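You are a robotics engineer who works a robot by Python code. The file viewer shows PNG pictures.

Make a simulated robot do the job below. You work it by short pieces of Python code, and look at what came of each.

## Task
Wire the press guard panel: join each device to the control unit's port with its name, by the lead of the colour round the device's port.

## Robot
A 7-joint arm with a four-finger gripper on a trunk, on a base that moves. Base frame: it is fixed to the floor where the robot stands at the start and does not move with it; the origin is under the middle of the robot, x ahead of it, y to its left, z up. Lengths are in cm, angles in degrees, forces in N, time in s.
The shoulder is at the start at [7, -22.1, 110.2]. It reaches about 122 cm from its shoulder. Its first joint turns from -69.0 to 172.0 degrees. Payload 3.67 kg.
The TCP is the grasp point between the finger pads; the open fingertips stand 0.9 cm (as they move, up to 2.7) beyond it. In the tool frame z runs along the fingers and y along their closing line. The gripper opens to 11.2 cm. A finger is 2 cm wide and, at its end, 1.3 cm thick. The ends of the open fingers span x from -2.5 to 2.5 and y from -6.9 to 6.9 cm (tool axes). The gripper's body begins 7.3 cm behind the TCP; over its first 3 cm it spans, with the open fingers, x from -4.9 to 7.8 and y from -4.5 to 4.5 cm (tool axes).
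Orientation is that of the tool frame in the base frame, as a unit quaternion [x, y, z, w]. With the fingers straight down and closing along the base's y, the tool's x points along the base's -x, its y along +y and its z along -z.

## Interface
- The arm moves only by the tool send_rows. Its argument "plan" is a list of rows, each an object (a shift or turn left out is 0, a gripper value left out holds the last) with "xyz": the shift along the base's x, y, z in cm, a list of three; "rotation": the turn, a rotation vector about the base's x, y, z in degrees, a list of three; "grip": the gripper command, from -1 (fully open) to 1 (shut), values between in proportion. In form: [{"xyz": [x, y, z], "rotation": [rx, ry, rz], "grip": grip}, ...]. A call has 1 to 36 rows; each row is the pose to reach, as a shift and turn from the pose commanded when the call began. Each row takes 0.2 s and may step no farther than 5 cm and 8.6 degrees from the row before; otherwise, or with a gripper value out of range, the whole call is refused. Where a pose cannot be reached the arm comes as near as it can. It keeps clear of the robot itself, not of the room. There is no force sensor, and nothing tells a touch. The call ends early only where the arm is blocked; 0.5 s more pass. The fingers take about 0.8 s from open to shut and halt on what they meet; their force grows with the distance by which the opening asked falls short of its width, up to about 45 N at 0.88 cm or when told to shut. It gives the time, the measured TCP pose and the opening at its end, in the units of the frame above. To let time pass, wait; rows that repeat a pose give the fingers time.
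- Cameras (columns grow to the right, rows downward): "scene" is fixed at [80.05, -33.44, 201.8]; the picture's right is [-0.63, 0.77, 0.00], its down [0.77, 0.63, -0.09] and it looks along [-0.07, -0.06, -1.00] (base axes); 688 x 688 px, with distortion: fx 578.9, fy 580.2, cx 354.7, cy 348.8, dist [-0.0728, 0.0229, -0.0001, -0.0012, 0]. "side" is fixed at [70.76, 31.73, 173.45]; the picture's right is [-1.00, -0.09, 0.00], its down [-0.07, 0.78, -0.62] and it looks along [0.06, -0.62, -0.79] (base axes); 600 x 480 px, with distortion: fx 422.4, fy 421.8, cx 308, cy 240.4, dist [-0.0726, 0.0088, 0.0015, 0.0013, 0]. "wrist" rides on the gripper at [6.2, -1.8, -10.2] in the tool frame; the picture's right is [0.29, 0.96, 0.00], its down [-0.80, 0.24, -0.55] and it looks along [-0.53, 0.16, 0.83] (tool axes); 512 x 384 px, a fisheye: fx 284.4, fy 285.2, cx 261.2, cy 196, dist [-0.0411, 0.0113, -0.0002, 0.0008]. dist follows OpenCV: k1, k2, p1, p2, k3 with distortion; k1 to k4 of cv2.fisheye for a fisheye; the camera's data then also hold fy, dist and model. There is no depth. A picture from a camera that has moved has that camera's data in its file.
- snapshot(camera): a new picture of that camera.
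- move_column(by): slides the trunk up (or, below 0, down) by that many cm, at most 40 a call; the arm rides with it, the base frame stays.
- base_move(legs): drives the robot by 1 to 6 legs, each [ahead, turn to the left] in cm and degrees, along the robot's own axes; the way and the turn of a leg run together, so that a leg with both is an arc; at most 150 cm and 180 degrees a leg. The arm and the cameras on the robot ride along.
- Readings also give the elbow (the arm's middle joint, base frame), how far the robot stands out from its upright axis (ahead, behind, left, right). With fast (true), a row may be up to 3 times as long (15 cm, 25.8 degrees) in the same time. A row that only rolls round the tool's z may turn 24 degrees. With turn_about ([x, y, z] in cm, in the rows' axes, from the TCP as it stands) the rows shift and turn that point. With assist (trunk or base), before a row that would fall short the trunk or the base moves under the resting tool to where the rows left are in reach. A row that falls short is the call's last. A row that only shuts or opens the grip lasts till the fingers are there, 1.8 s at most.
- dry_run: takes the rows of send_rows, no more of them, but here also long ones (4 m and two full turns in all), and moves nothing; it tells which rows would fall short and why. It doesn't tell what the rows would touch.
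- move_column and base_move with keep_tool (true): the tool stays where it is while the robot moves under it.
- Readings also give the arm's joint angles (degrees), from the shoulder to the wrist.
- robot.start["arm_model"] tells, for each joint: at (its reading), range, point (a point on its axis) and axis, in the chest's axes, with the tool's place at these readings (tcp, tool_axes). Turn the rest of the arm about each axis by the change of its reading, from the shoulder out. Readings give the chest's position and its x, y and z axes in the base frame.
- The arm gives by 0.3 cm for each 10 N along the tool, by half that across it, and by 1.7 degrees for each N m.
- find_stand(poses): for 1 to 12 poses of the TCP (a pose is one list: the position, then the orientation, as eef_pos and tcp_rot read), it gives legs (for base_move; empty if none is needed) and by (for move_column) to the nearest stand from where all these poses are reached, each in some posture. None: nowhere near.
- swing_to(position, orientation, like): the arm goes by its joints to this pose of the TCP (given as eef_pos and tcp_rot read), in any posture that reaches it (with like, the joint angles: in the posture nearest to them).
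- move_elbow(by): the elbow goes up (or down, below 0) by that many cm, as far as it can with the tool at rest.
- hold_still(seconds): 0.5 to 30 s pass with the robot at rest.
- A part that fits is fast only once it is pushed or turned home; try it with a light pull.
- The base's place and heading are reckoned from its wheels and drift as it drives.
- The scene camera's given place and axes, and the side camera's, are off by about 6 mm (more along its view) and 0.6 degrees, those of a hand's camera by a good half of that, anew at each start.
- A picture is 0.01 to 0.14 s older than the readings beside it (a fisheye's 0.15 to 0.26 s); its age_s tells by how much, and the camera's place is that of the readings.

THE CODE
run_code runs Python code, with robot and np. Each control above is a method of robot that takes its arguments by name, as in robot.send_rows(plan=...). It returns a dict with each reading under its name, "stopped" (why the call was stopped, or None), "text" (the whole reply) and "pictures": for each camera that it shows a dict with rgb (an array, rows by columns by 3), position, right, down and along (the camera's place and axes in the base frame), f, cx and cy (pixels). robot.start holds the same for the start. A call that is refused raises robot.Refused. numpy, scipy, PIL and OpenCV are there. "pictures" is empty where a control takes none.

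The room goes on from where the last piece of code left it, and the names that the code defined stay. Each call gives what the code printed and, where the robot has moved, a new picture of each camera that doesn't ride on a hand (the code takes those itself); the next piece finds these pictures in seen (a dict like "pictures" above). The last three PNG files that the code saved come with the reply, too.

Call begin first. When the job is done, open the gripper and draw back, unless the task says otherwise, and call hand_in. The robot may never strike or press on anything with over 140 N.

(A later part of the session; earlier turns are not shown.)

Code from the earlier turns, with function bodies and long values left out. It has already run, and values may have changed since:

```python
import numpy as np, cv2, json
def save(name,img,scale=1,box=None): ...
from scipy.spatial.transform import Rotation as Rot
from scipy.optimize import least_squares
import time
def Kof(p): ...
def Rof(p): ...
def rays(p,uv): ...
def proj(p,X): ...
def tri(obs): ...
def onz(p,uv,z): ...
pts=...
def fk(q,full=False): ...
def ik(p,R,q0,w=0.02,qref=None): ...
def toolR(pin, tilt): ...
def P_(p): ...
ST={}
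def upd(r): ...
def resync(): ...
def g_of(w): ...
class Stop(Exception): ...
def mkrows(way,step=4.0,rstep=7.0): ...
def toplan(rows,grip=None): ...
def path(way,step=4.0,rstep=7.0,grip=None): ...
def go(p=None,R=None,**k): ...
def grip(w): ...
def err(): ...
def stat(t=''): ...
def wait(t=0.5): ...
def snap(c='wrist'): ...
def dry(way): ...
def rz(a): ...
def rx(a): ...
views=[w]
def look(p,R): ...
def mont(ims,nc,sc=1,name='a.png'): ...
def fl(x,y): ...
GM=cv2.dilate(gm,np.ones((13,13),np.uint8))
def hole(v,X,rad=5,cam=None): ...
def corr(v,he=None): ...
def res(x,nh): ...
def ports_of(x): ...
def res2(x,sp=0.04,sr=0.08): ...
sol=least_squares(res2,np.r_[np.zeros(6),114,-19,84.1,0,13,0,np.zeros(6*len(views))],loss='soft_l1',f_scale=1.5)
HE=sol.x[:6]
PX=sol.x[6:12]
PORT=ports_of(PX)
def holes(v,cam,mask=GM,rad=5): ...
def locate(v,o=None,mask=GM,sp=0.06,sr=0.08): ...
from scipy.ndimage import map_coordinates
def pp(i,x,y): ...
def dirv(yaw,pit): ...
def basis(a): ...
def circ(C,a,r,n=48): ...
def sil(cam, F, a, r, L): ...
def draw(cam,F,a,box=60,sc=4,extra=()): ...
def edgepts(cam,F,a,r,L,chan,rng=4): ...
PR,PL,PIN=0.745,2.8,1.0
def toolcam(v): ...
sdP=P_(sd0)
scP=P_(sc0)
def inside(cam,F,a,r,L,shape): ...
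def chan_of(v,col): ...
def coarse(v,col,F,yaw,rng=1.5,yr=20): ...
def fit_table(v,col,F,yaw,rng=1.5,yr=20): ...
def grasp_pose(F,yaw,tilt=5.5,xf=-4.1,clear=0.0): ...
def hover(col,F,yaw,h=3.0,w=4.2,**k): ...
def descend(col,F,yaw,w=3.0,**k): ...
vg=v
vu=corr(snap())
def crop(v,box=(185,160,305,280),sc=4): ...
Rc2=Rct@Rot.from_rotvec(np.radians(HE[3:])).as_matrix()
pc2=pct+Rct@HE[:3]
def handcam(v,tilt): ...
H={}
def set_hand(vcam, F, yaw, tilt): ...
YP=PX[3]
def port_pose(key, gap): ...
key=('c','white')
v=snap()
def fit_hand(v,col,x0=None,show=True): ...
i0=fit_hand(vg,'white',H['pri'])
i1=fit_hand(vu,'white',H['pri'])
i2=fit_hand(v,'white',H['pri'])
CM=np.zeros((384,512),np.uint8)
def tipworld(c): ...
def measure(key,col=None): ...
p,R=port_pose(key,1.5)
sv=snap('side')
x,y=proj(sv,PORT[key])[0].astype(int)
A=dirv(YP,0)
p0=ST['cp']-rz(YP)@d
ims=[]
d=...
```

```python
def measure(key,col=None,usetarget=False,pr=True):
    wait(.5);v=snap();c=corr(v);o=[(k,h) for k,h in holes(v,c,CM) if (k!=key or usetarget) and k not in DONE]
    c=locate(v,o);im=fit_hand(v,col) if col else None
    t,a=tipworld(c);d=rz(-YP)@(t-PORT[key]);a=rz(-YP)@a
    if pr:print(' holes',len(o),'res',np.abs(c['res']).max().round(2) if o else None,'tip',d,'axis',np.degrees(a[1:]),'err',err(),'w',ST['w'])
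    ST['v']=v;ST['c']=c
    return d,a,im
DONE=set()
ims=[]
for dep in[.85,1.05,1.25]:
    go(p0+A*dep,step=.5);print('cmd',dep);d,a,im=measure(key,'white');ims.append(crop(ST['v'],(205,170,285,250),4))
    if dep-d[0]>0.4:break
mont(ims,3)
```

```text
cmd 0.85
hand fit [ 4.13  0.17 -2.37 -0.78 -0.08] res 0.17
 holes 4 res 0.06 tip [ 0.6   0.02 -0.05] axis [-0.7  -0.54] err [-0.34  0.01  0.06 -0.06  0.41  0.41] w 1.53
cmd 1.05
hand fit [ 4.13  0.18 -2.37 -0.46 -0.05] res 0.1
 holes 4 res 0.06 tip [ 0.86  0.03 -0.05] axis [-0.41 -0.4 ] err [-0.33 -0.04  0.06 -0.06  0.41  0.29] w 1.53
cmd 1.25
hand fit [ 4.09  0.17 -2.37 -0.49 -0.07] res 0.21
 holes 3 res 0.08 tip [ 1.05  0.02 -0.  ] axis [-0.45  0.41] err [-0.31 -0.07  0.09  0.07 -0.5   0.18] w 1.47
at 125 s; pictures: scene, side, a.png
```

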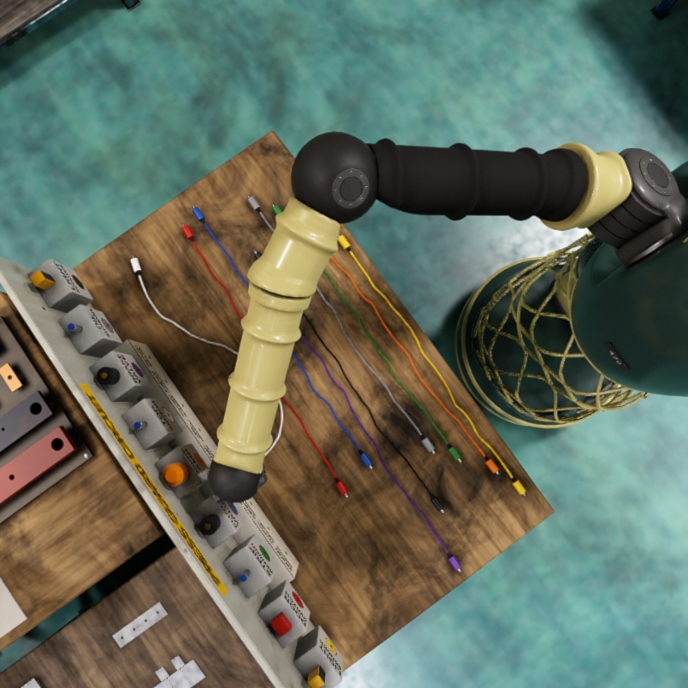

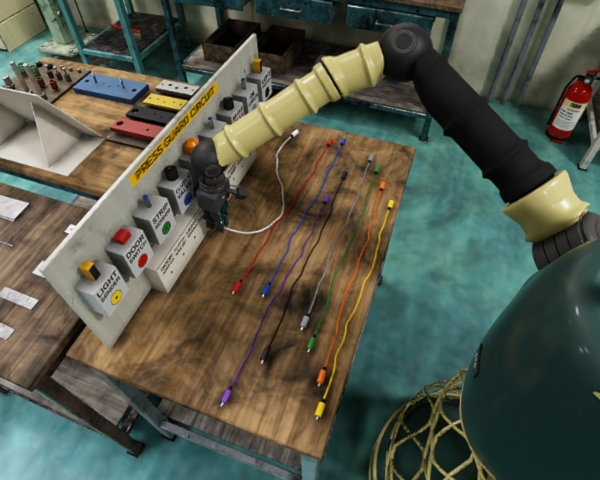

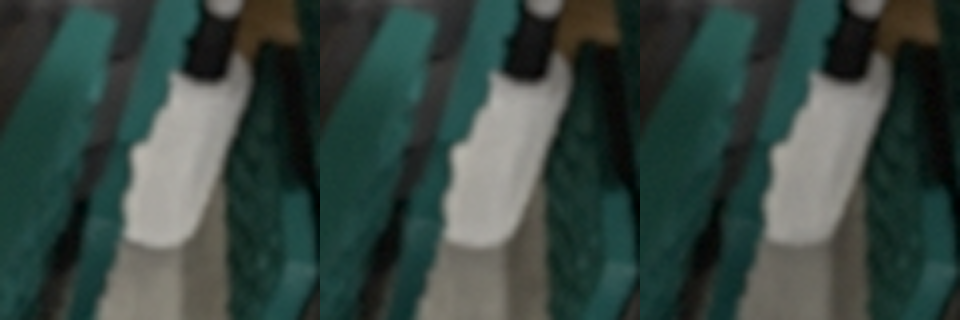

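```python
for dep in[1.4,1.1,0.9,0.75,0.95]:
    go(p0+A*dep,step=.5);print('cmd',dep);d,a,im=measure(key,'white')
```

```text
cmd 1.4
hand fit [ 3.99  0.15 -2.37 -0.88 -0.09] res 0.15
 holes 3 res 0.1 tip [0.99 0.02 0.05] axis [-0.67  0.85] err [-0.41 -0.1   0.12  0.57 -0.89  0.32] w 1.44
cmd 1.1
hand fit [ 3.88  0.15 -2.37 -0.65 -0.06] res 0.15
 holes 3 res 0.04 tip [0.96 0.01 0.09] axis [-0.66  0.96] err [-0.02 -0.01  0.05  0.49 -1.03  0.08] w 1.44
cmd 0.9
hand fit [ 3.89  0.15 -2.37 -0.64 -0.05] res 0.17
 holes 4 res 0.03 tip [0.88 0.02 0.08] axis [-0.73  0.27] err [ 0.25  0.1   0.15 -0.07 -0.29  0.06] w 1.44
cmd 0.75
hand fit [ 3.88  0.15 -2.37 -0.78 -0.07] res 0.13
 holes 4 res 0.04 tip [0.85 0.01 0.08] axis [-0.86  0.28] err [ 0.4   0.11  0.15 -0.28 -0.43 -0.06] w 1.44
cmd 0.95
hand fit [ 3.9   0.15 -2.37 -0.76 -0.07] res 0.17
 holes 3 res 0.04 tip [0.86 0.01 0.08] axis [-0.75  0.31] err [ 0.2   0.1   0.15 -0.09 -0.17  0.18] w 1.44
at 131 s; pictures: scene, side
```

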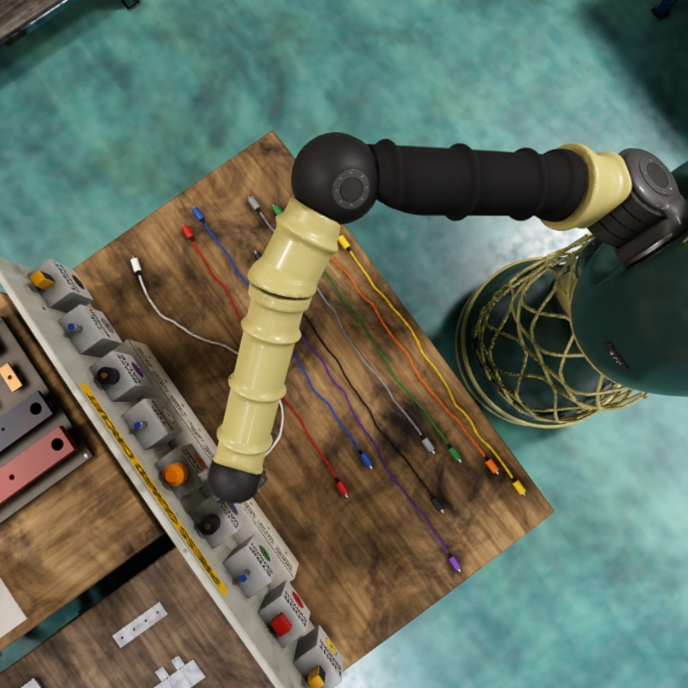

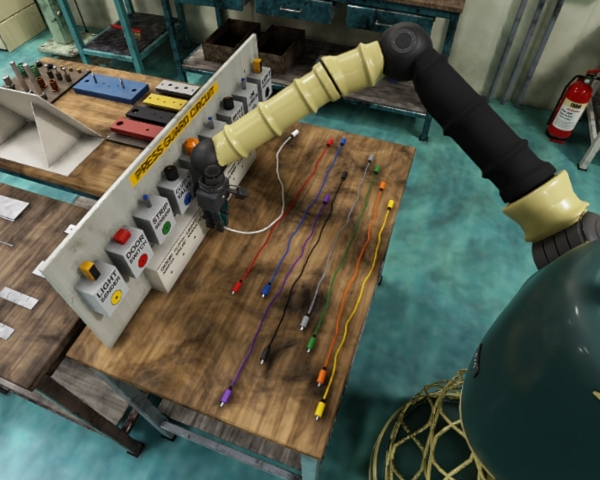

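```python
for dep in[1.2,1.35,1.15]:
    go(p0+A*dep,step=.5);print('cmd',dep);d,a,im=measure(key,'white');print('depth',d[0]+d[2]*1.07)
grip(3.2);wait();stat();v1=snap()
go(ST['cp']+[-1.0,0,0]);go(ST['cp']+[-2,0,4]);wait();v2=snap()
path([((104,-13,92),None),((106,-22,88),rz(75)@toolR((1,0),5))]);wait();v3=snap()
ims=[]
for q in(v1,v2,v3):
    c=corr(q);c=locate(q,[(k,h) for k,h in holes(q,c,GM*0) if k!=key]);print(c['n'],c['res'])
    ims.append(draw(c,PORT[key],A,50,5))
mont(ims,3)
```

```text
cmd 1.2
hand fit [ 3.89  0.15 -2.37 -0.93 -0.05] res 0.14
 holes 3 res 0.06 tip [ 0.94 -0.    0.08] axis [-0.93  0.55] err [-0.09  0.07  0.17  0.33 -0.7   0.08] w 1.44
depth 1.0245037767398741
cmd 1.35
hand fit [ 3.9   0.16 -2.37 -0.56 -0.02] res 0.15
 holes 3 res 0.05 tip [0.98 0.02 0.07] axis [-0.5   0.89] err [-0.22  0.04  0.15  0.7  -0.88  0.09] w 1.44
depth 1.0582025289106776
cmd 1.15
hand fit [ 3.85  0.15 -2.37 -0.58 -0.09] res 0.15
 holes 3 res 0.06 tip [0.93 0.01 0.09] axis [-0.6   0.55] err [-0.03  0.03  0.19  0.41 -0.57  0.43] w 1.44
depth 1.0234436825556665
 p [109.83 -13.14  86.89] err [-0.02  0.04  0.2   0.44 -0.68  0.2 ] w 3.21 q [118.  30.  41.  85. -63. -57.  38.]
3 [ 0.01 -0.03 -0.03  0.01  0.01 -0.  ]
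5 [-0.05 -0.03  0.41  0.03 -0.11 -0.09 -0.06  0.08 -0.01  0.01]
1 [-0.01  0.01]
at 141 s; pictures: scene, side, a.png
```

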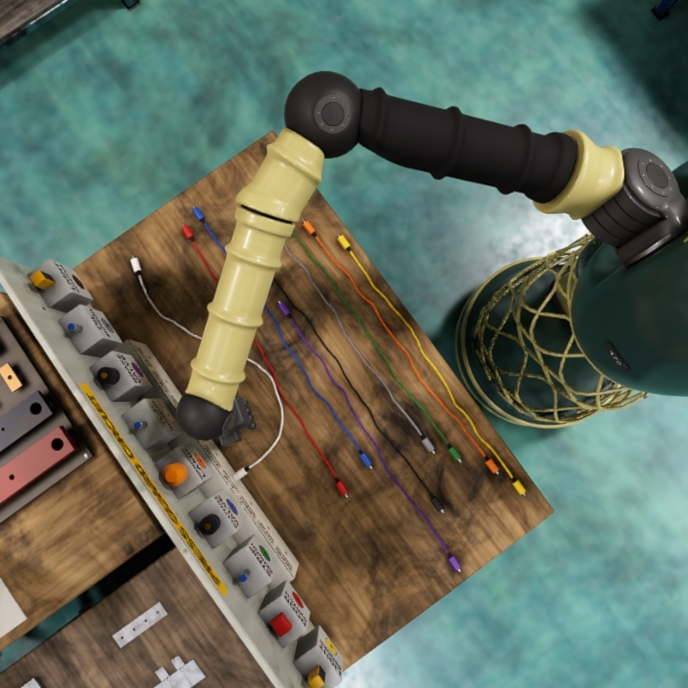

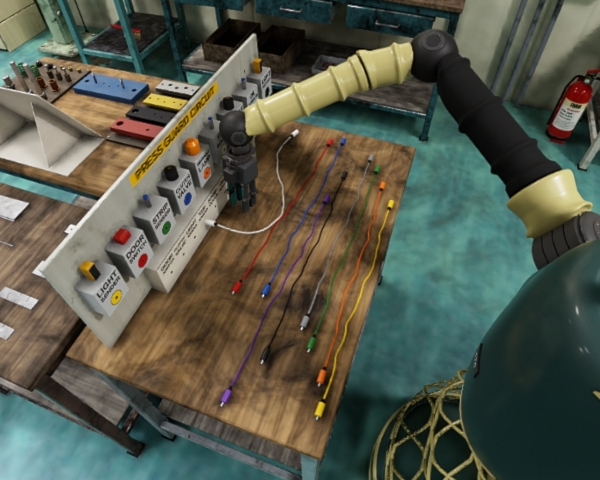

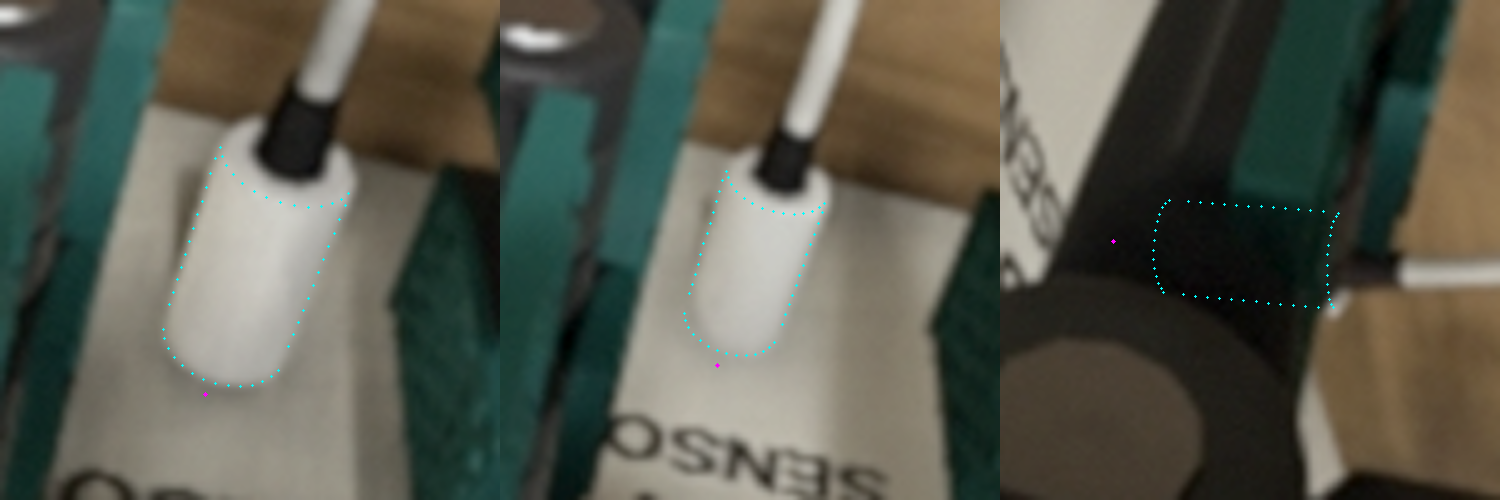

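```python
DONE.add(key)
path([((106,-22,91),None),((107.5,-8,91),toolR((0,1),0))]);wait();q=snap()
c=locate(q,[(k,h) for k,h in holes(q,corr(q),GM*0) if k!=key]);print(c['n'])
c=corr(q);x,y=proj(c,PORT[key]-A*1.4)[0].astype(int)
mont([draw(c,PORT[key],A,50,5),crop(q,(x-50,y-50,x+50,y+50),5)],2)
```

```text
0
Traceback (most recent call last):
  File "code28", line 6, in <module>
    mont([draw(c,PORT[key],A,50,5),crop(q,(x-50,y-50,x+50,y+50),5)],2)
                                   ~~~~^^^^^^^^^^^^^^^^^^^^^^^^^^^
  File "code20", line 11, in crop
    def crop(v,box=(185,160,305,280),sc=4): return cv2.resize((255*(v['rgb'][box[1]:box[3],box[0]:box[2]]/255.)**.75).astype(np.uint8),None,fx=sc,fy=sc,interpolation=cv2.INTER_CUBIC)
                                                   ~~~~~~~~~~^^^^^^^^^^^^^^^^^^^^^^^^^^^^^^^^^^^^^^^^^^^^^^^^^^^^^^^^^^^^^^^^^^^^^^^^^^^^^^^^^^^^^^^^^^^^^^^^^^^^^^^^^^^^^^^^^^^^^^^^^
cv2.error: OpenCV(4.12.0) /io/opencv/modules/imgproc/src/resize.cpp:4208: error: (-215:Assertion failed) !ssize.empty() in function 'resize'
at 143 s; pictures: scene, side
```

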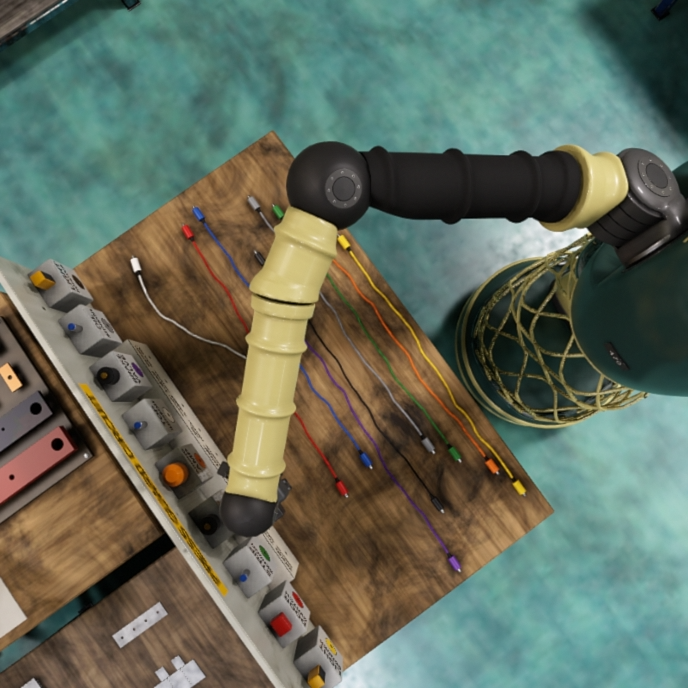

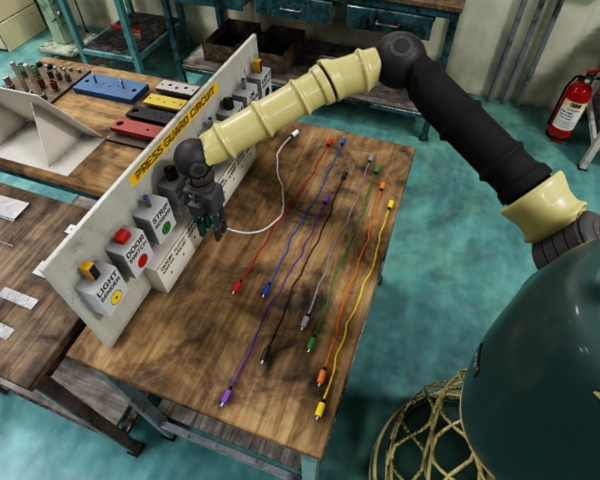

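```python
def cropc(v,X,h=50,sc=5):
    x,y=proj(v,X)[0].astype(int);Hh,Ww=v['rgb'].shape[:2];x=int(np.clip(x,h,Ww-h));y=int(np.clip(y,h,Hh-h));return crop(v,(x-h,y-h,x+h,y+h),sc)
mont([draw(c,PORT[key],A,50,5),cropc(c,PORT[key]-A*1.4)],2)
```

```text
at 143 s; pictures: a.png
```

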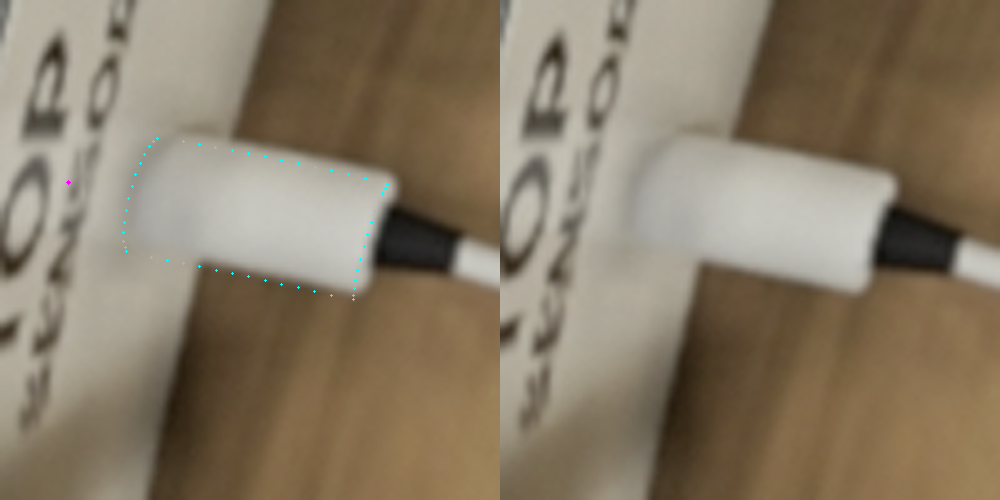

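```python
nz=sol.x[12:].reshape(-1,6);CV=[corr(v,HE+nz[i]) for i,v in enumerate(views)]
RES=0.05;O0=np.array([PX[0],PX[1],0]);Bv=rz(YP)@np.array([0,1.,0])
def plane(b,z):return O0+np.asarray(b)[...,None]*Bv+np.asarray(z)[...,None]*np.array([0,0,1.])
def patch(c,g,b,z,hb,hz,mask=None):
    bb,zz=np.meshgrid(b+np.arange(-hb,hb+1)*RES,z+np.arange(-hz,hz+1)*RES);uv=proj(c,plane(bb,zz).reshape(-1,3)).reshape(*bb.shape,2).astype(np.float32)
    if uv[...,0].min()<3 or uv[...,1].min()<3 or uv[...,0].max()>508 or uv[...,1].max()>380:return None
    if mask is not None and mask[uv[...,1].astype(int),uv[...,0].astype(int)].any():return None
    return cv2.remap(g,uv[...,0],uv[...,1],cv2.INTER_CUBIC)
def gray(v):return v['rgb'].astype(np.float32).mean(2)
GV=[gray(c) for c in CV];HB,HZ=14,13
cand=[(b,z) for b in np.arange(-26,26.1,1.0) for z in(86.4,87.2,88.0)]+[(24-6*i,PX[2]) for i in range(9)]
cand+=[(40-10*i+db,z) for i in range(9) for db in(-2.2,-1.1,0,1.1,2.2) for z in(100.0,101.0,102.0)]+[(40-10*i+db,PX[2]+PX[4]+dz) for i in range(9) for db,dz in[(0,0),(1,1),(-1,1),(1,-1),(-1,-1)]]
FEAT=[]
for b,z in cand:
    X=plane(b,z);sc_=[]
    for i,c in enumerate(CV[:16]):
        d=X-c['position'];sc_.append(np.linalg.norm(d)**2/d[0])
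    for i in np.argsort(sc_)[:3]:
        if sc_[i]>30:break
        t=patch(CV[i],GV[i],b,z,HB,HZ,GM)
        if t is None:continue
        gx=cv2.Sobel(t,cv2.CV_32F,1,0);gy=cv2.Sobel(t,cv2.CV_32F,0,1);ev=np.linalg.eigvalsh([[np.mean(gx*gx),np.mean(gx*gy)],[np.mean(gx*gy),np.mean(gy*gy)]])
        if ev[0]>120 and ev[0]/ev[1]>.12:FEAT.append((b,z,t))
        break
print(len(cand),len(FEAT))
def feats(v,c,mask,S=8,thr=.86,dmax=30):
    g=gray(v);o=[]
    for b,z,t in FEAT:
        X=plane(b,z);d=X-c['position'];n=np.linalg.norm(d)
        if n>dmax or d[0]/n<.42 or d@c['along']<.3*n:continue
        if patch(c,g,b,z,HB-3,HZ-3,mask) is None:continue
        im=patch(c,g,b,z,HB+S,HZ+S)
        if im is None:continue
        m=cv2.matchTemplate(im,t,cv2.TM_CCOEFF_NORMED);j,i=np.unravel_index(m.argmax(),m.shape)
        if m[j,i]<thr or i in(0,2*S) or j in(0,2*S):continue
        di=(m[j,i-1]-m[j,i+1])/2/(m[j,i-1]+m[j,i+1]-2*m[j,i]);dj=(m[j-1,i]-m[j+1,i])/2/(m[j-1,i]+m[j+1,i]-2*m[j,i])
        o.append((X,proj(c,plane(b+(i+di-S)*RES,z+(j+dj-S)*RES))[0]))
    return o
def locate2(v,mask,skip=None,sp=.07,sr=.1):
    c=corr(v);o=feats(v,c,mask)
    if skip is not None:o=[t for t in o if np.linalg.norm(t[0]-skip)>.3]
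    if not o:c['n']=0;c['res']=np.zeros(1);c['d']=np.zeros(3);return c
    X=np.array([t[0] for t in o]);uv=np.array([t[1] for t in o])
    so=least_squares(lambda x:np.r_[(proj(corr(c,x),X)-uv).ravel()/.25,x/np.array([sp]*3+[sr]*3)],np.zeros(6),loss='soft_l1',f_scale=1.2)
    cc=corr(c,so.x);cc['n']=len(o);cc['res']=so.fun[:-6]*.25;cc['d']=cc['position']-c['position'];cc['X']=X;return cc
for q in(v,ST['v'],v1,v2):
    t0=time.time();c=locate2(q,CM);c1=locate(q,[(k,h) for k,h in holes(q,corr(q),CM) if k!=key]);print(c['n'],np.median(np.abs(c['res'])).round(2),c['d'],c1['d'],proj(c,PORT[key])-proj(c1,PORT[key]),round(time.time()-t0,2))
```

```text
348 338
31 0.06 [-0.02 -0.   -0.07] [-0.   -0.04 -0.05] [[0.01 0.11]] 0.27
46 0.1 [-0.09  0.01 -0.03] [-0.02  0.02 -0.01] [[0.07 0.33]] 0.26
46 0.11 [-0.09 -0.12 -0.01] [-0.05 -0.12 -0.01] [[0.07 0.2 ]] 0.24
48 0.08 [0.02 0.03 0.01] [0.04 0.07 0.03] [[0.41 0.28]] 0.31
at 143 s; pictures: none, as the robot has not moved
```

```python
def hz_of(tilt):
    t=np.radians(tilt);return -(2.5*np.sin(t)+2.7*np.cos(t)-0.75)-0.15
def to_hand(c,X,tilt):
    M=toolR((1,0),tilt)@Rc2@Rof(c).T;return M@(X-c['position'])+toolR((1,0),tilt)@pc2,M
def yaw_of(R):return np.degrees(np.arctan2(-R[1,0],-R[0,0]))
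def wrap(a):return (a+180)%360-180
def travel(p,R,zs,via=None,step=4,rstep=7):
    # go up to zs, across (turning through pin=+u, never through -u), and down
    y0,y1=yaw_of(ST['cR']),yaw_of(R);c=ST['cp'];way=[]
    if c[2]<zs-.01:way.append(((c[0],c[1],zs),None))
    a=np.array([c[0],c[1],max(zs,c[2])]);b=np.array([p[0],p[1],max(zs,p[2])])
    if abs(y1-y0)>150:way.append(((a+b)/2,rz((y0+y1)/2-y1)@R))
    way+=[(b,R),(p,R)];path(way,step=step,rstep=rstep)
def hover(col,F,yaw,tilt=5.5,hx=4.35,w=4.2,zs=92,h=3.0,rng=1.5,yr=20):
    G.clear();G.update(col=col,tilt=tilt,hx=hx);t=np.radians(tilt);G['zt']=79.97+2.5*np.sin(t)+2.7*np.cos(t)
    a=dirv(yaw,0);p=np.r_[(np.array([F[0],F[1],0])-a*hx)[:2],G['zt']+h]
    grip(w);travel(p,toolR(a,tilt),zs);wait()
    c=corr(snap());G['F'],G['yaw']=fit_table(c,col,F,yaw,rng,yr);G['c']=c
    return np.hstack([cv2.resize(crop(c,(0,0,512,384),1),(533,400)),draw(c,G['F'],dirv(G['yaw'],0),50,4)])
G={}
def take(w=3.0):
    col,tilt,hx,F,yaw=G['col'],G['tilt'],G['hx'],G['F'],G['yaw'];a=dirv(yaw,0);b=np.array([-a[1],a[0],0])
    p=np.r_[(F-a*hx-b*.15)[:2],G['zt']];R=toolR(a,tilt);grip(w)
    path([(p+[0,0,2.4],R),(p+[0,0,.6],R)],step=1.5);wait()
    c=corr(snap());F,yaw=fit_table(c,col,F,yaw,.5,5);Fh,M=to_hand(c,F,tilt);dy=wrap(yaw-yaw_of(R))
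    print(' in hand frame',Fh,'dyaw',round(dy,1))
    if abs(Fh[0]-hx)>.8 or abs(Fh[1]-.15)>.6 or abs(dy)>8:G['c']=c;raise Stop('plug not where expected')
    Fc=p+a*Fh[0]+b*Fh[1];a=dirv(yaw,0);b=np.array([-a[1],a[0],0]);p=np.r_[(Fc-a*hx-b*.15)[:2],G['zt']];R=toolR(a,tilt)
    path([(p+[0,0,.4],R),(p+[0,0,-.17],R)],step=.4);wait();ez=err()[2];zz=ST['p'][2]-G['zt']
    c=corr(snap());F,yaw=fit_table(c,col,F,yaw,0);i1=draw(c,F,dirv(yaw,0),40,5)
    print(' touch err',round(ez,2),'height over touch',round(zz,2))
    if zz>.3:raise Stop('fingers stand on something')
    Fh,M=to_hand(c,F,tilt);o=toolR((1,0),tilt)@pc2;hz=hz_of(tilt);Fh=o+(Fh-o)*(hz-o[2])/(Fh[2]-o[2])
    H.clear();H.update(tilt=tilt,pri=np.r_[Fh,0,0],x=np.r_[Fh,0,0],col=col);print(' prior',H['pri'])
    grip(1.85);w=grip(0);go(ST['cp']+[0,0,3.5],step=1.5);wait();print(' width',w,ST['w'])
    i2=fit_hand(snap(),col)
    if not 1.3<ST['w']<1.7:print('ODD WIDTH')
    return np.hstack([i1,cv2.resize(i2,(400,400))])
def measure(key,fit=True,pr=True):
    wait(.5);v=snap();c=locate2(v,CM,PORT[key]);im=fit_hand(v,H['col']) if fit else None
    t,a=tipworld(c);d=rz(-YP)@(t-PORT[key]);a=rz(-YP)@a
    if pr:print('  n',c['n'],'res',np.median(np.abs(c['res'])).round(2),'tip',d,'axis',np.degrees(a[1:]).round(1),'err',err(),'w',ST['w'])
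    ST['v']=v;ST['c']=c
    return d,a,im
def port_pose(key,gap,extra=0.0):
    x=H['x'];Rh=rz(YP-np.clip(x[3]*.6,-4,4))@Rot.from_euler('y',-extra,degrees=True).as_matrix();tip=x[:3]+dirv(x[3],x[4])*PIN
    return PORT[key]-dirv(YP,0)*gap-Rh@tip,Rh@toolR((1,0),H['tilt'])
i1=hover('red',(97.6,2.84),86);i2=take();mont([i1,np.pad(i2,((0,0),(0,133),(0,0)))],1)
```

```text
table fit red [97.68  2.59 86.42] res 0.21
table fit red [97.57  2.71 86.1 ] res 0.16
 in hand frame [ 4.4   0.36 -3.  ] dyaw -0.3
table fit red [97.63  2.73 86.31] res 0.19
 touch err 0.13 height over touch -0.04
 prior [ 4.33  0.05 -2.33  0.    0.  ]
 width 1.5 1.5
hand fit [ 4.45  0.14 -2.33 -0.11  0.03] res 0.12
at 153 s; pictures: scene, side, a.png
```

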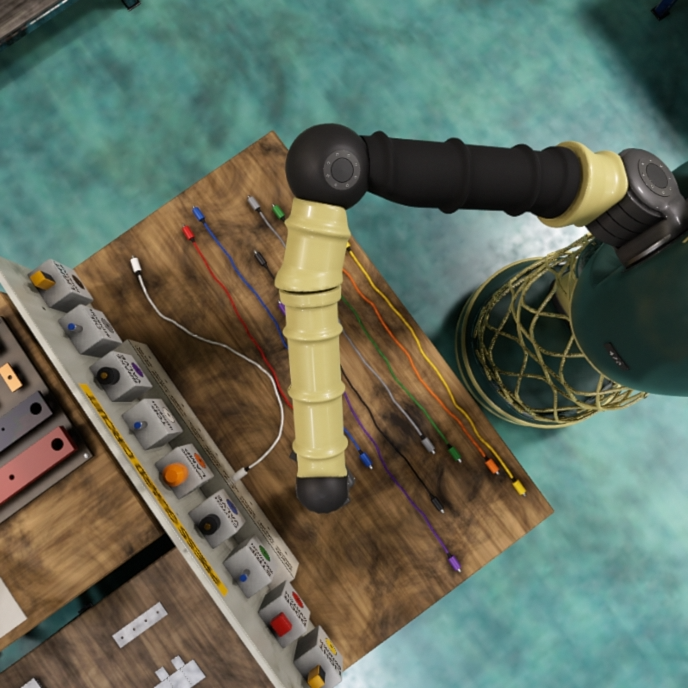

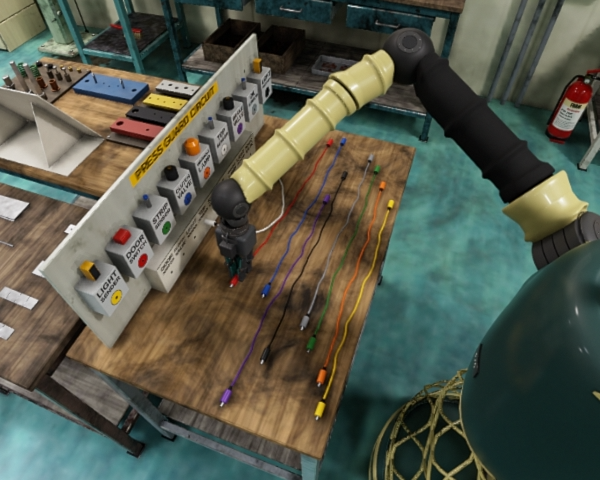

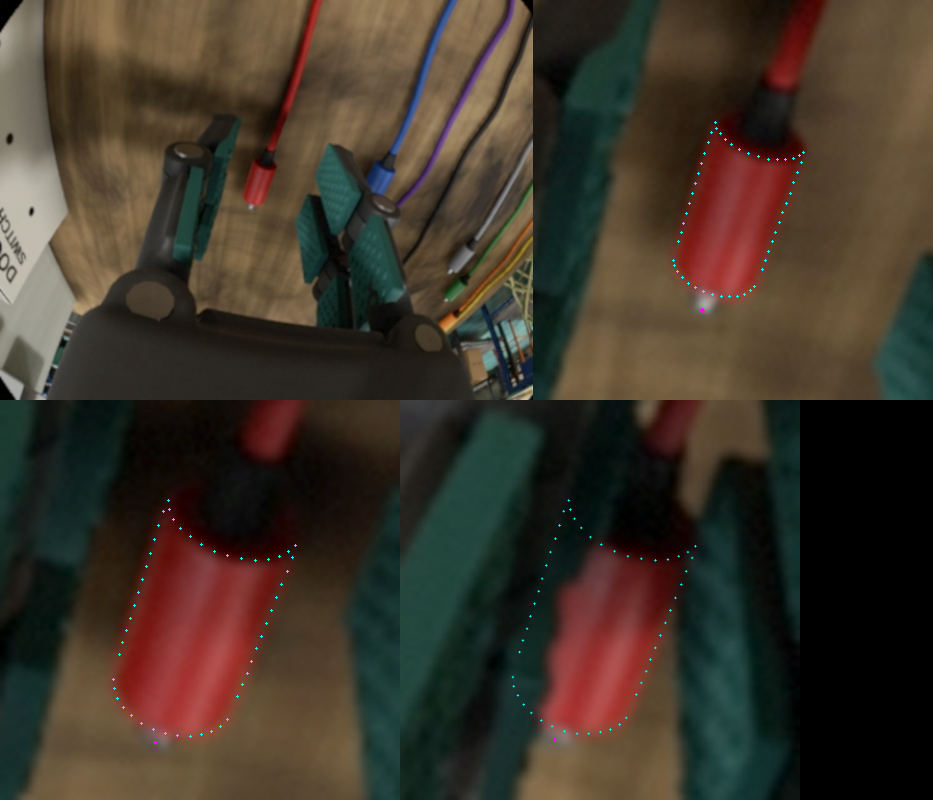

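```python
def line_up(key,extra=0.6,zs=91,back=7,via=()):
    p,R=port_pose(key,2.5,extra);pb=p-A*(back-2.5)
    for q_ in via: travel(np.array(q_[0],float),toolR(dirv(q_[1],0),H['tilt']),min(zs,q_[0][2]),step=3,rstep=6)
    travel(pb+[0,0,1.5],R,zs,step=3,rstep=6);go(p,R,step=2)
    d,a,im=measure(key);G['im0']=im;G['x0']=H['x'].copy()
    p,R=port_pose(key,2.5,extra);go(ST['cp']-rz(YP)@(d-[-1.0,0,0]),step=1)
    for i in range(4):
        d,a,_=measure(key,fit=(key[0]=='c'))
        if np.abs(d[1:]).max()<0.035:break
        go(ST['cp']-rz(YP)@(d-[-1.0,0,0])*[.5,.85,.85])
    G['p0']=ST['cp']-rz(YP)@d;G['key']=key;G['vref']=ST['v'];G['xref']=H['x'].copy();G['e0']=err()
    return np.hstack([cv2.resize(im,(400,400)),crop(ST['v'],(200,170,300,270),4)])
def slip(v):
    # shift of the barrel's rear and the black boot since the line-up, as cm along the plug
    hc=handcam(v,H['tilt']);x=G['xref'];a=dirv(x[3],x[4]);X=x[:3]-a*(PL+.1)+[0,.2,0.1];u=proj(hc,X)[0];du=proj(hc,X+a*.1)[0]-u;du/=.1
    gx,gy=np.meshgrid(np.arange(-4,7,.5),np.arange(-8,11,.5));sh=np.array([du[0]/du[1],1]);P=np.stack([gx+gy*sh[0],gy],-1)+u
    def smp(im,P):
        t=np.stack([map_coordinates(im[...,k].astype(float),[P[...,1],P[...,0]],order=1) for k in range(3)],-1);t=t-t.mean();return t/np.linalg.norm(t)
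    t0=smp(G['vref']['rgb'],P);ss=np.arange(-.7,.3,.02);sc=[(t0*smp(v['rgb'],P+du*s_)).sum() for s_ in ss];i=int(np.argmax(sc));return ss[i],sc[i]
def probe(dep):
    key=G['key'];go(G['p0']+A*dep,step=.4);H['x']=G['xref'].copy();d,a,_=measure(key,fit=False,pr=False);s_,q=slip(ST['v'])
    tn=(toolR((1,0),H['tilt'])@pc2-H['x'][:3]);dd=d[0]+s_+d[2]*abs(tn[0]/tn[2])
    print(f'  cmd {dep:.2f} depth {dd:.2f} slip {s_:.2f}({q:.2f}) lat {d[1:]} err {err()} w {ST["w"]} n {ST["c"]["n"]}');G['hand']=d[0];return dd
def push():
    dd=probe(.42)
    if dd<.2:
        go(G['p0']-A*1.0,step=.5);raise Stop('pin did not enter')
    dep=.9;last=probe(dep)
    for dep in(1.2,1.32,1.44,1.56):
        dd=probe(dep)
        if dd>=.97 and (dd-last<.06 or dep-dd>.33):break
        if dep-dd>.5:break
        last=dd
    return dd
def release(w=3.0,up=5):
    go(G['p0']+A*(G['hand']+.02),step=.4);grip(w);wait();v=snap();c=locate2(v,CM,PORT[G['key']]);im=draw(c,PORT[G['key']],A,40,5)
    path([(ST['cp']+[-.8,0,0],None),(ST['cp']+[-1.5,0,up],None)],step=1.5);DONE.add(G['key']);return im
i1=line_up(('c','red'));dd=push()
mont([np.hstack([i1,crop(ST['v'],(200,170,300,270),4)])],1)
```

```text
hand fit [ 4.42  0.11 -2.33 -0.71  0.  ] res 0.07
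  n 24 res 0.08 tip [-2.48  0.    0.05] axis [-0.5  0.5] err [-0.1   0.11  0.14  0.05  0.1   0.21] w 1.5
hand fit [ 4.42  0.1  -2.33 -0.62 -0.02] res 0.09
  n 26 res 0.08 tip [-0.95  0.    0.  ] axis [-0.5  0.5] err [-0.    0.15 -0.05  0.05  0.1   0.21] w 1.5
  cmd 0.42 depth 0.27 slip 0.00(1.00) lat [-0.08 -0.02] err [ 0.09 -0.    0.07 -0.06  0.09  0.09] w 1.5 n 25
  cmd 0.90 depth 0.58 slip 0.02(1.00) lat [-0.08 -0.03] err [-0.18  0.03  0.05 -0.11  0.54 -0.02] w 1.5 n 25
  cmd 1.20 depth 0.87 slip 0.02(0.99) lat [-0.08 -0.03] err [-0.22  0.05  0.13 -0.22  0.52 -0.03] w 1.5 n 25
  cmd 1.32 depth 0.91 slip 0.02(0.99) lat [-0.07 -0.03] err [-0.31  0.1   0.   -0.22  0.53 -0.14] w 1.5 n 25
  cmd 1.44 depth 1.06 slip 0.02(0.99) lat [-0.08 -0.03] err [-0.23 -0.06  0.07 -0.22  0.52 -0.03] w 1.5 n 24
at 165 s; pictures: scene, side, a.png
```

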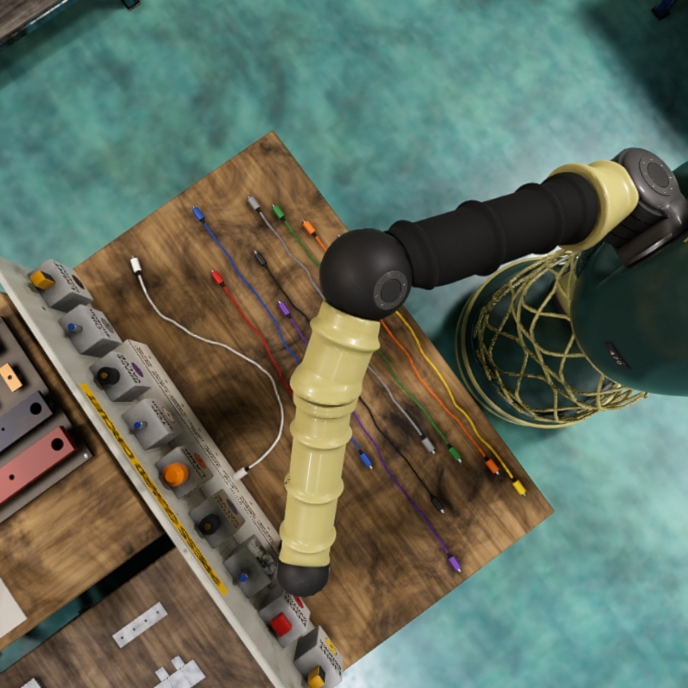

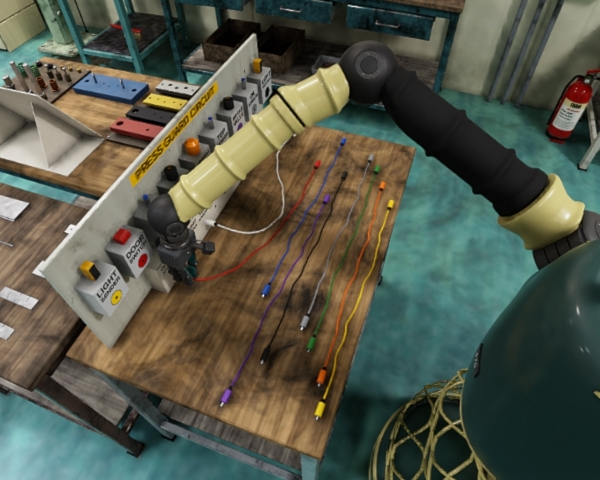

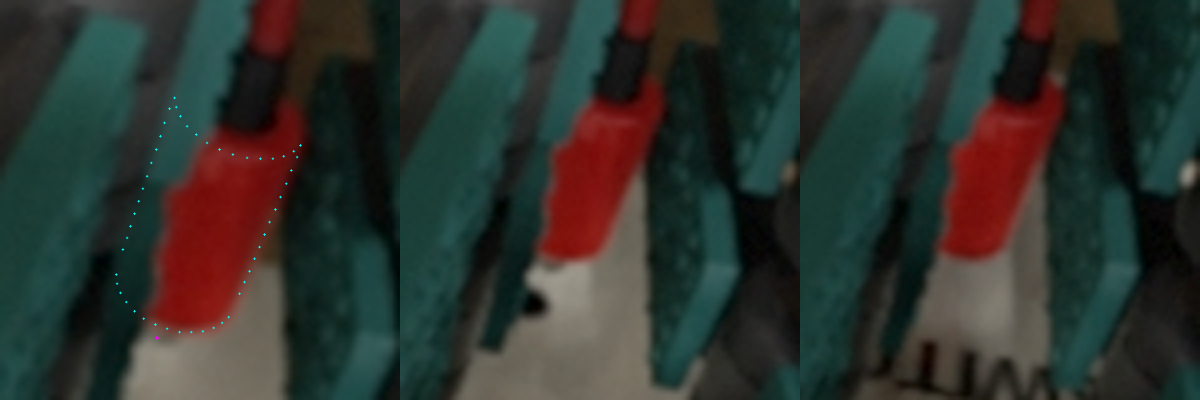

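```python
for dep in(1.56,1.68):probe(dep)
```

```text
cmd 1.56 depth 1.05 slip 0.02(0.99) lat [-0.08 -0.03] err [-0.34 -0.06  0.08 -0.24  0.64 -0.03] w 1.5 n 24
  cmd 1.68 depth 1.03 slip 0.00(1.00) lat [-0.08 -0.05] err [-0.45 -0.06  0.09 -0.14  0.77 -0.03] w 1.5 n 25
at 167 s; pictures: scene, side
```

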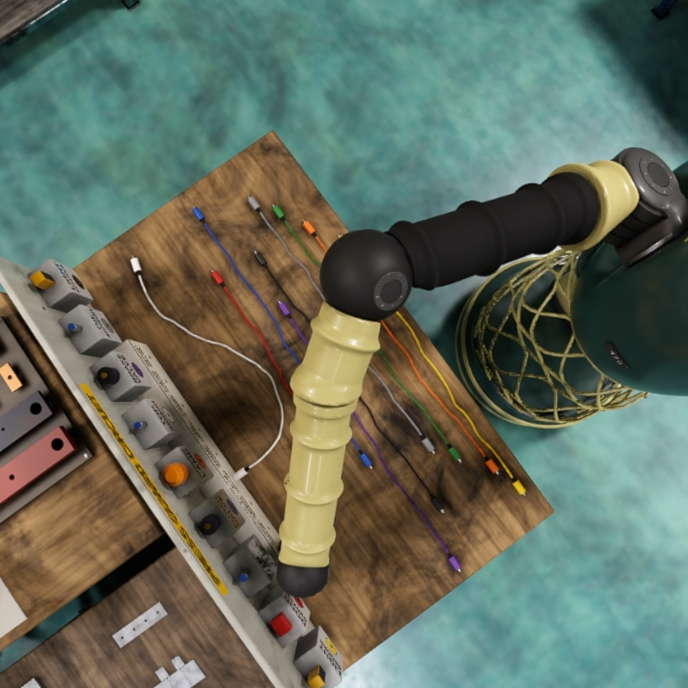

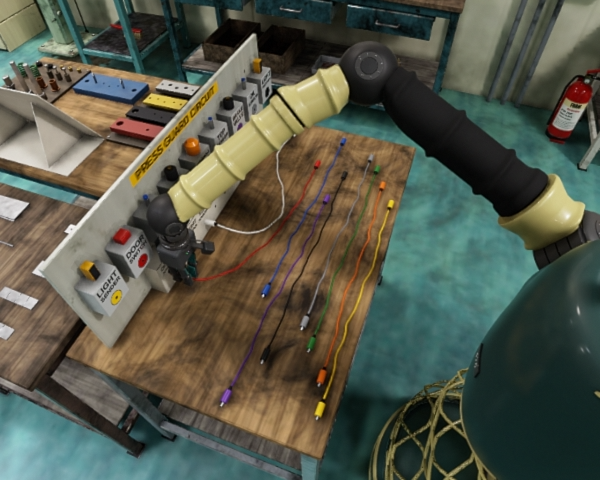

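```python
def push():
    dd=probe(.5)
    if dd<.2:
        go(G['p0']-A*1.0,step=.5);raise Stop('pin did not enter')
    last=probe(1.15);dep=min(1.15+(1.0-last),1.45)
    while True:
        dd=probe(dep)
        if dd>=.93 and dd-last<.035 and dep-dd>.3:print('  HOME');break
        if dep-dd>.7:print('  LAG LIMIT');break
        last=dd;dep+=.13
    return dd
def release(w=3.0,up=5):
    go(G['p0']+A*(G['hand']+.2),step=.4);grip(w);wait();v=snap();c=locate2(v,CM,PORT[G['key']]);im=draw(c,PORT[G['key']],A,40,5)
    path([(ST['cp']+[-.8,0,0],None),(ST['cp']+[-1.5,0,up],None)],step=1.5);DONE.add(G['key']);return im
def row(ims,name='a.png',nc=4):
    out=[]
    for im in ims:
        for x0 in range(0,im.shape[1],400) if im.shape[1]%400==0 else [None]:
            out.append(im if x0 is None else im[:,x0:x0+400])
    out=[cv2.resize(o,(int(o.shape[1]*300/o.shape[0]),300),interpolation=cv2.INTER_AREA) for o in out];save(name,np.hstack(out))
i0=release()
i1=hover('blue',(90.0,1.2),88);i2=take();row([i0,i1,i2])
```

```text
table fit blue [90.23  1.12 89.1 ] res 0.18
table fit blue [90.17  0.93 88.91] res 0.13
 in hand frame [ 4.2   0.37 -2.85] dyaw -0.2
table fit blue [90.15  0.82 89.01] res 0.14
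 touch err 0.22 height over touch 0.05
 prior [ 4.35  0.11 -2.33  0.    0.  ]
 width 1.51 1.51
hand fit [ 4.44  0.14 -2.33  0.68 -0.04] res 0.1
at 182 s; pictures: scene, side, a.png
```

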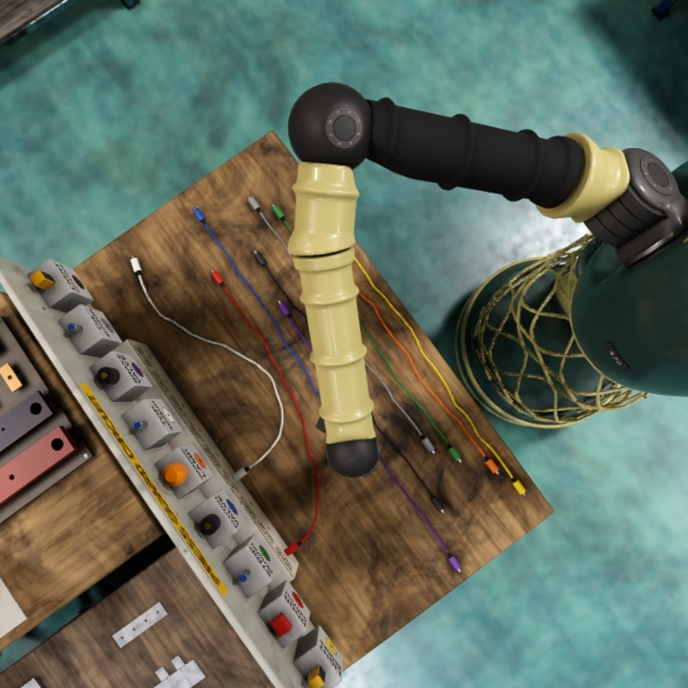

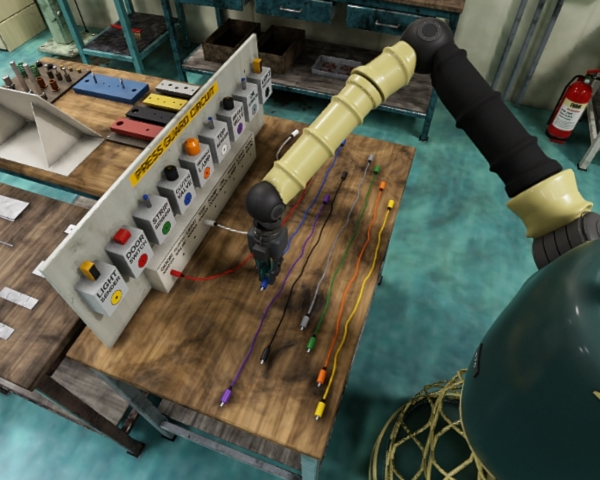

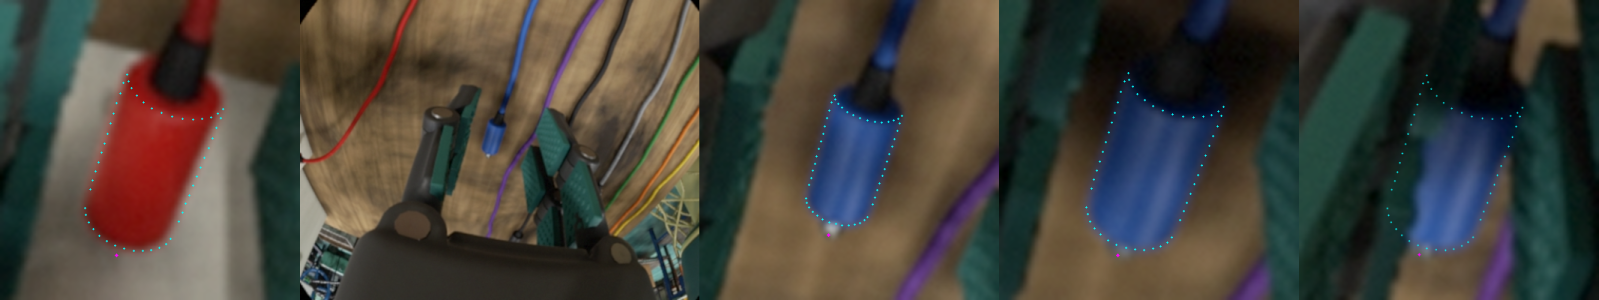

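```python
i1=line_up(('c','blue'));dd=push()
if dd>.93:
    i2=release();row([i1,i2]);go((92,-20,100),toolR((1,0),5.5))
else: row([i1,crop(ST['v'],(200,170,300,270),4)])
```

```text
hand fit [ 4.39  0.13 -2.33  0.06 -0.  ] res 0.09
  n 22 res 0.04 tip [-2.5  -0.05 -0.  ] axis [-0.2  0.6] err [ 0.09 -0.01 -0.09 -0.02 -0.14  0.34] w 1.51
hand fit [ 4.39  0.13 -2.33 -0.12 -0.05] res 0.07
  n 25 res 0.05 tip [-1.07 -0.01  0.05] axis [-0.3  0.7] err [-0.03  0.13 -0.01 -0.02 -0.14  0.34] w 1.51
hand fit [ 4.39  0.13 -2.33 -0.02  0.01] res 0.1
  n 25 res 0.05 tip [-1.    0.05  0.01] axis [-0.2  0.6] err [-0.04  0.04  0.02 -0.02 -0.14  0.34] w 1.51
hand fit [ 4.39  0.13 -2.33 -0.02 -0.03] res 0.08
  n 26 res 0.06 tip [-0.97  0.02 -0.03] axis [-0.3  0.7] err [ 0.13 -0.03  0.01 -0.02 -0.14  0.34] w 1.51
  cmd 0.50 depth 0.37 slip 0.02(1.00) lat [-0.04  0.  ] err [-0.17  0.07 -0.    0.05  0.33  0.12] w 1.51 n 26
  cmd 1.15 depth 0.90 slip 0.04(0.99) lat [-0.04  0.  ] err [-0.26  0.01 -0.05 -0.2   0.41  0.22] w 1.51 n 26
  cmd 1.25 depth 0.94 slip 0.02(0.99) lat [-0.04  0.  ] err [-0.3   0.07  0.12 -0.17  0.19  0.22] w 1.51 n 25
  cmd 1.38 depth 1.07 slip 0.04(0.98) lat [-0.04 -0.  ] err [-0.33 -0.04  0.05 -0.06  0.31  0.1 ] w 1.51 n 25
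  cmd 1.51 depth 1.07 slip 0.04(0.99) lat [-0.04 -0.  ] err [-0.45 -0.03  0.05 -0.19  0.41  0.1 ] w 1.51 n 25
  HOME
at 201 s; pictures: scene, side, a.png
```

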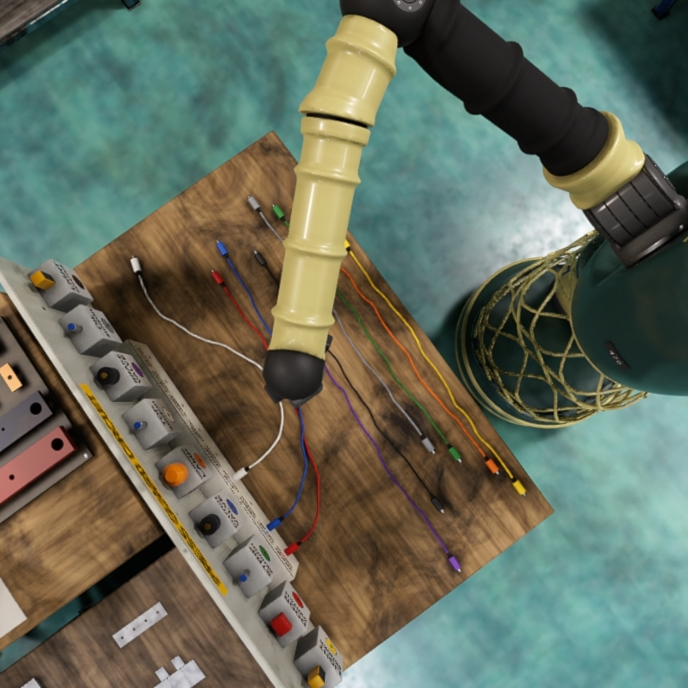

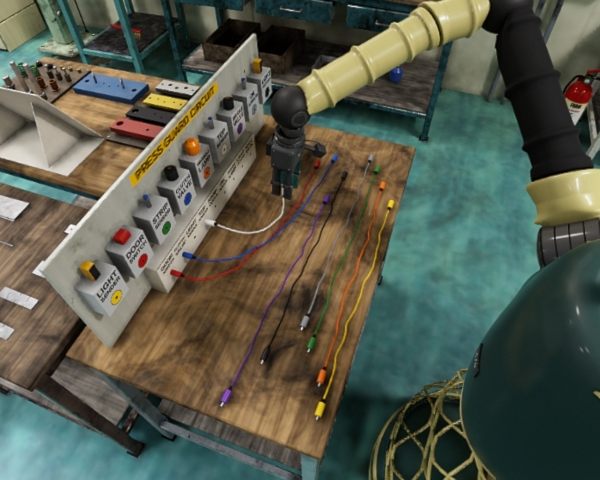

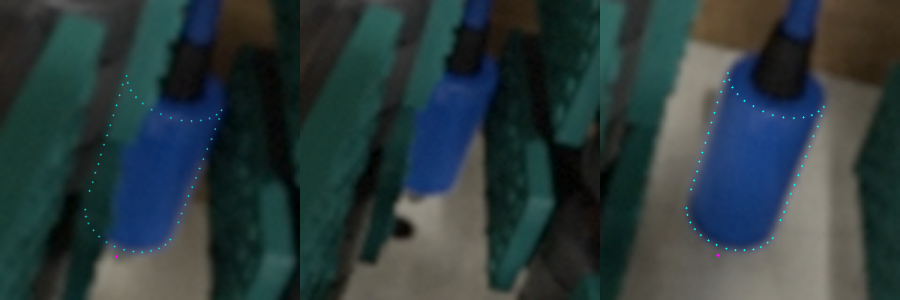

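```python
kn=[((106.3,3.75,80.62),'whL'),((97.52,1.35,80.62),'redL'),((90.15,-.5,80.62),'bluL')]+[(PORT['d',c],k) for c,k in[('yellow','yelport'),('red','redport'),('green','grnport'),('blue','bluport'),('orange','orport'),('white','whport'),('purple','purport'),('black','blkport')]]
CE={}
for j,(nm,cam) in enumerate([('scene',scP),('side',sdP)]):
    X=np.array([k[0] for k in kn]);uv=np.array([pts[k[1]][j] for k in kn])
    so=least_squares(lambda x:np.r_[(proj(corr(cam,x),X)-uv).ravel()/.6,x/np.array([.8,.8,1.2,.6,.6,.6])],np.zeros(6));CE[nm]=so.x;print(nm,so.x,np.abs(so.fun[:-6]).max()*.6)
def fixed(nm):return corr(snap(nm),CE[nm])
SC=corr(scP,CE['scene']);SD=corr(sdP,CE['side'])
def topview(c,z=80.6,sc=10,ub=(62,118),vb=(-74,34),grid=True):
    # picture up = +u, picture left = +v
    vv,uu=np.meshgrid(np.arange(vb[1],vb[0],-1/sc),np.arange(ub[1],ub[0],-1/sc));uv=proj(c,np.stack([uu,vv,np.full_like(uu,z)],-1).reshape(-1,3)).reshape(*uu.shape,2).astype(np.float32)
    im=cv2.remap((255*(c['rgb']/255.)**.8).astype(np.uint8),uv[...,0],uv[...,1],cv2.INTER_CUBIC)
    if grid:
        st=10 if sc<20 else 2
        for u in range(int(np.ceil(ub[0]/st))*st,int(ub[1]),st):
            cv2.putText(im,str(u),(2,int((ub[1]-u)*sc)+4),0,.4,(255,255,0),1)
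            for v_ in range(int(np.ceil(vb[0]/st))*st,int(vb[1]),st):cv2.circle(im,(int((vb[1]-v_)*sc),int((ub[1]-u)*sc)),1,(0,255,255),-1)
        for v_ in range(int(np.ceil(vb[0]/st))*st,int(vb[1]),st):cv2.putText(im,str(v_),(int((vb[1]-v_)*sc)-10,im.shape[0]-4),0,.4,(255,255,0),1)
    return im
save('b.png',topview(SC,sc=12))
for nm,a,b in[('purR',(280.5,303),(287,313.5)),('blkR',(256.5,253),(263,264)),('gryR',(250.5,198),(257.5,209)),('grnR',(275,206),(282,217)),('orR',(305.5,222),(312.5,233)),('yelR',(340,236.5),(347,248))]:
    X=onz(SC,[a,b],80.62);d=X[0]-X[1];print(nm,X[0],np.degrees(np.arctan2(d[1],d[0])).round(0))
X=onz(SC,[(280.5,303)],80.62)[0]
i1=hover('purple',X,-92);save('a.png',i1);stat()
```

```text
scene [-0.05  0.53  0.47  0.18  0.5  -0.41] 1.5523002797450545
side [-0.19  0.35  0.58 -0.12 -0.23  0.11] 0.7784414337941712
purR [ 85.78 -37.19  80.62] -94.0
blkR [ 83.76 -49.01  80.62] -95.0
gryR [ 77.93 -59.76  80.62] -93.0
grnR [ 74.66 -55.2   80.62] -93.0
orR [ 71.37 -48.46  80.62] -94.0
yelR [ 67.22 -41.56  80.62] -95.0
table fit purple [ 85.72 -37.23 -91.53] res 0.13
 p [ 85.93 -32.92  85.87] err [-0.   -0.08 -0.03  0.23  0.21  0.09] w 4.17 q [144.  46.  12. 114. -70. -53. 129.]
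at 206 s; pictures: scene, side, b.png, a.png
```

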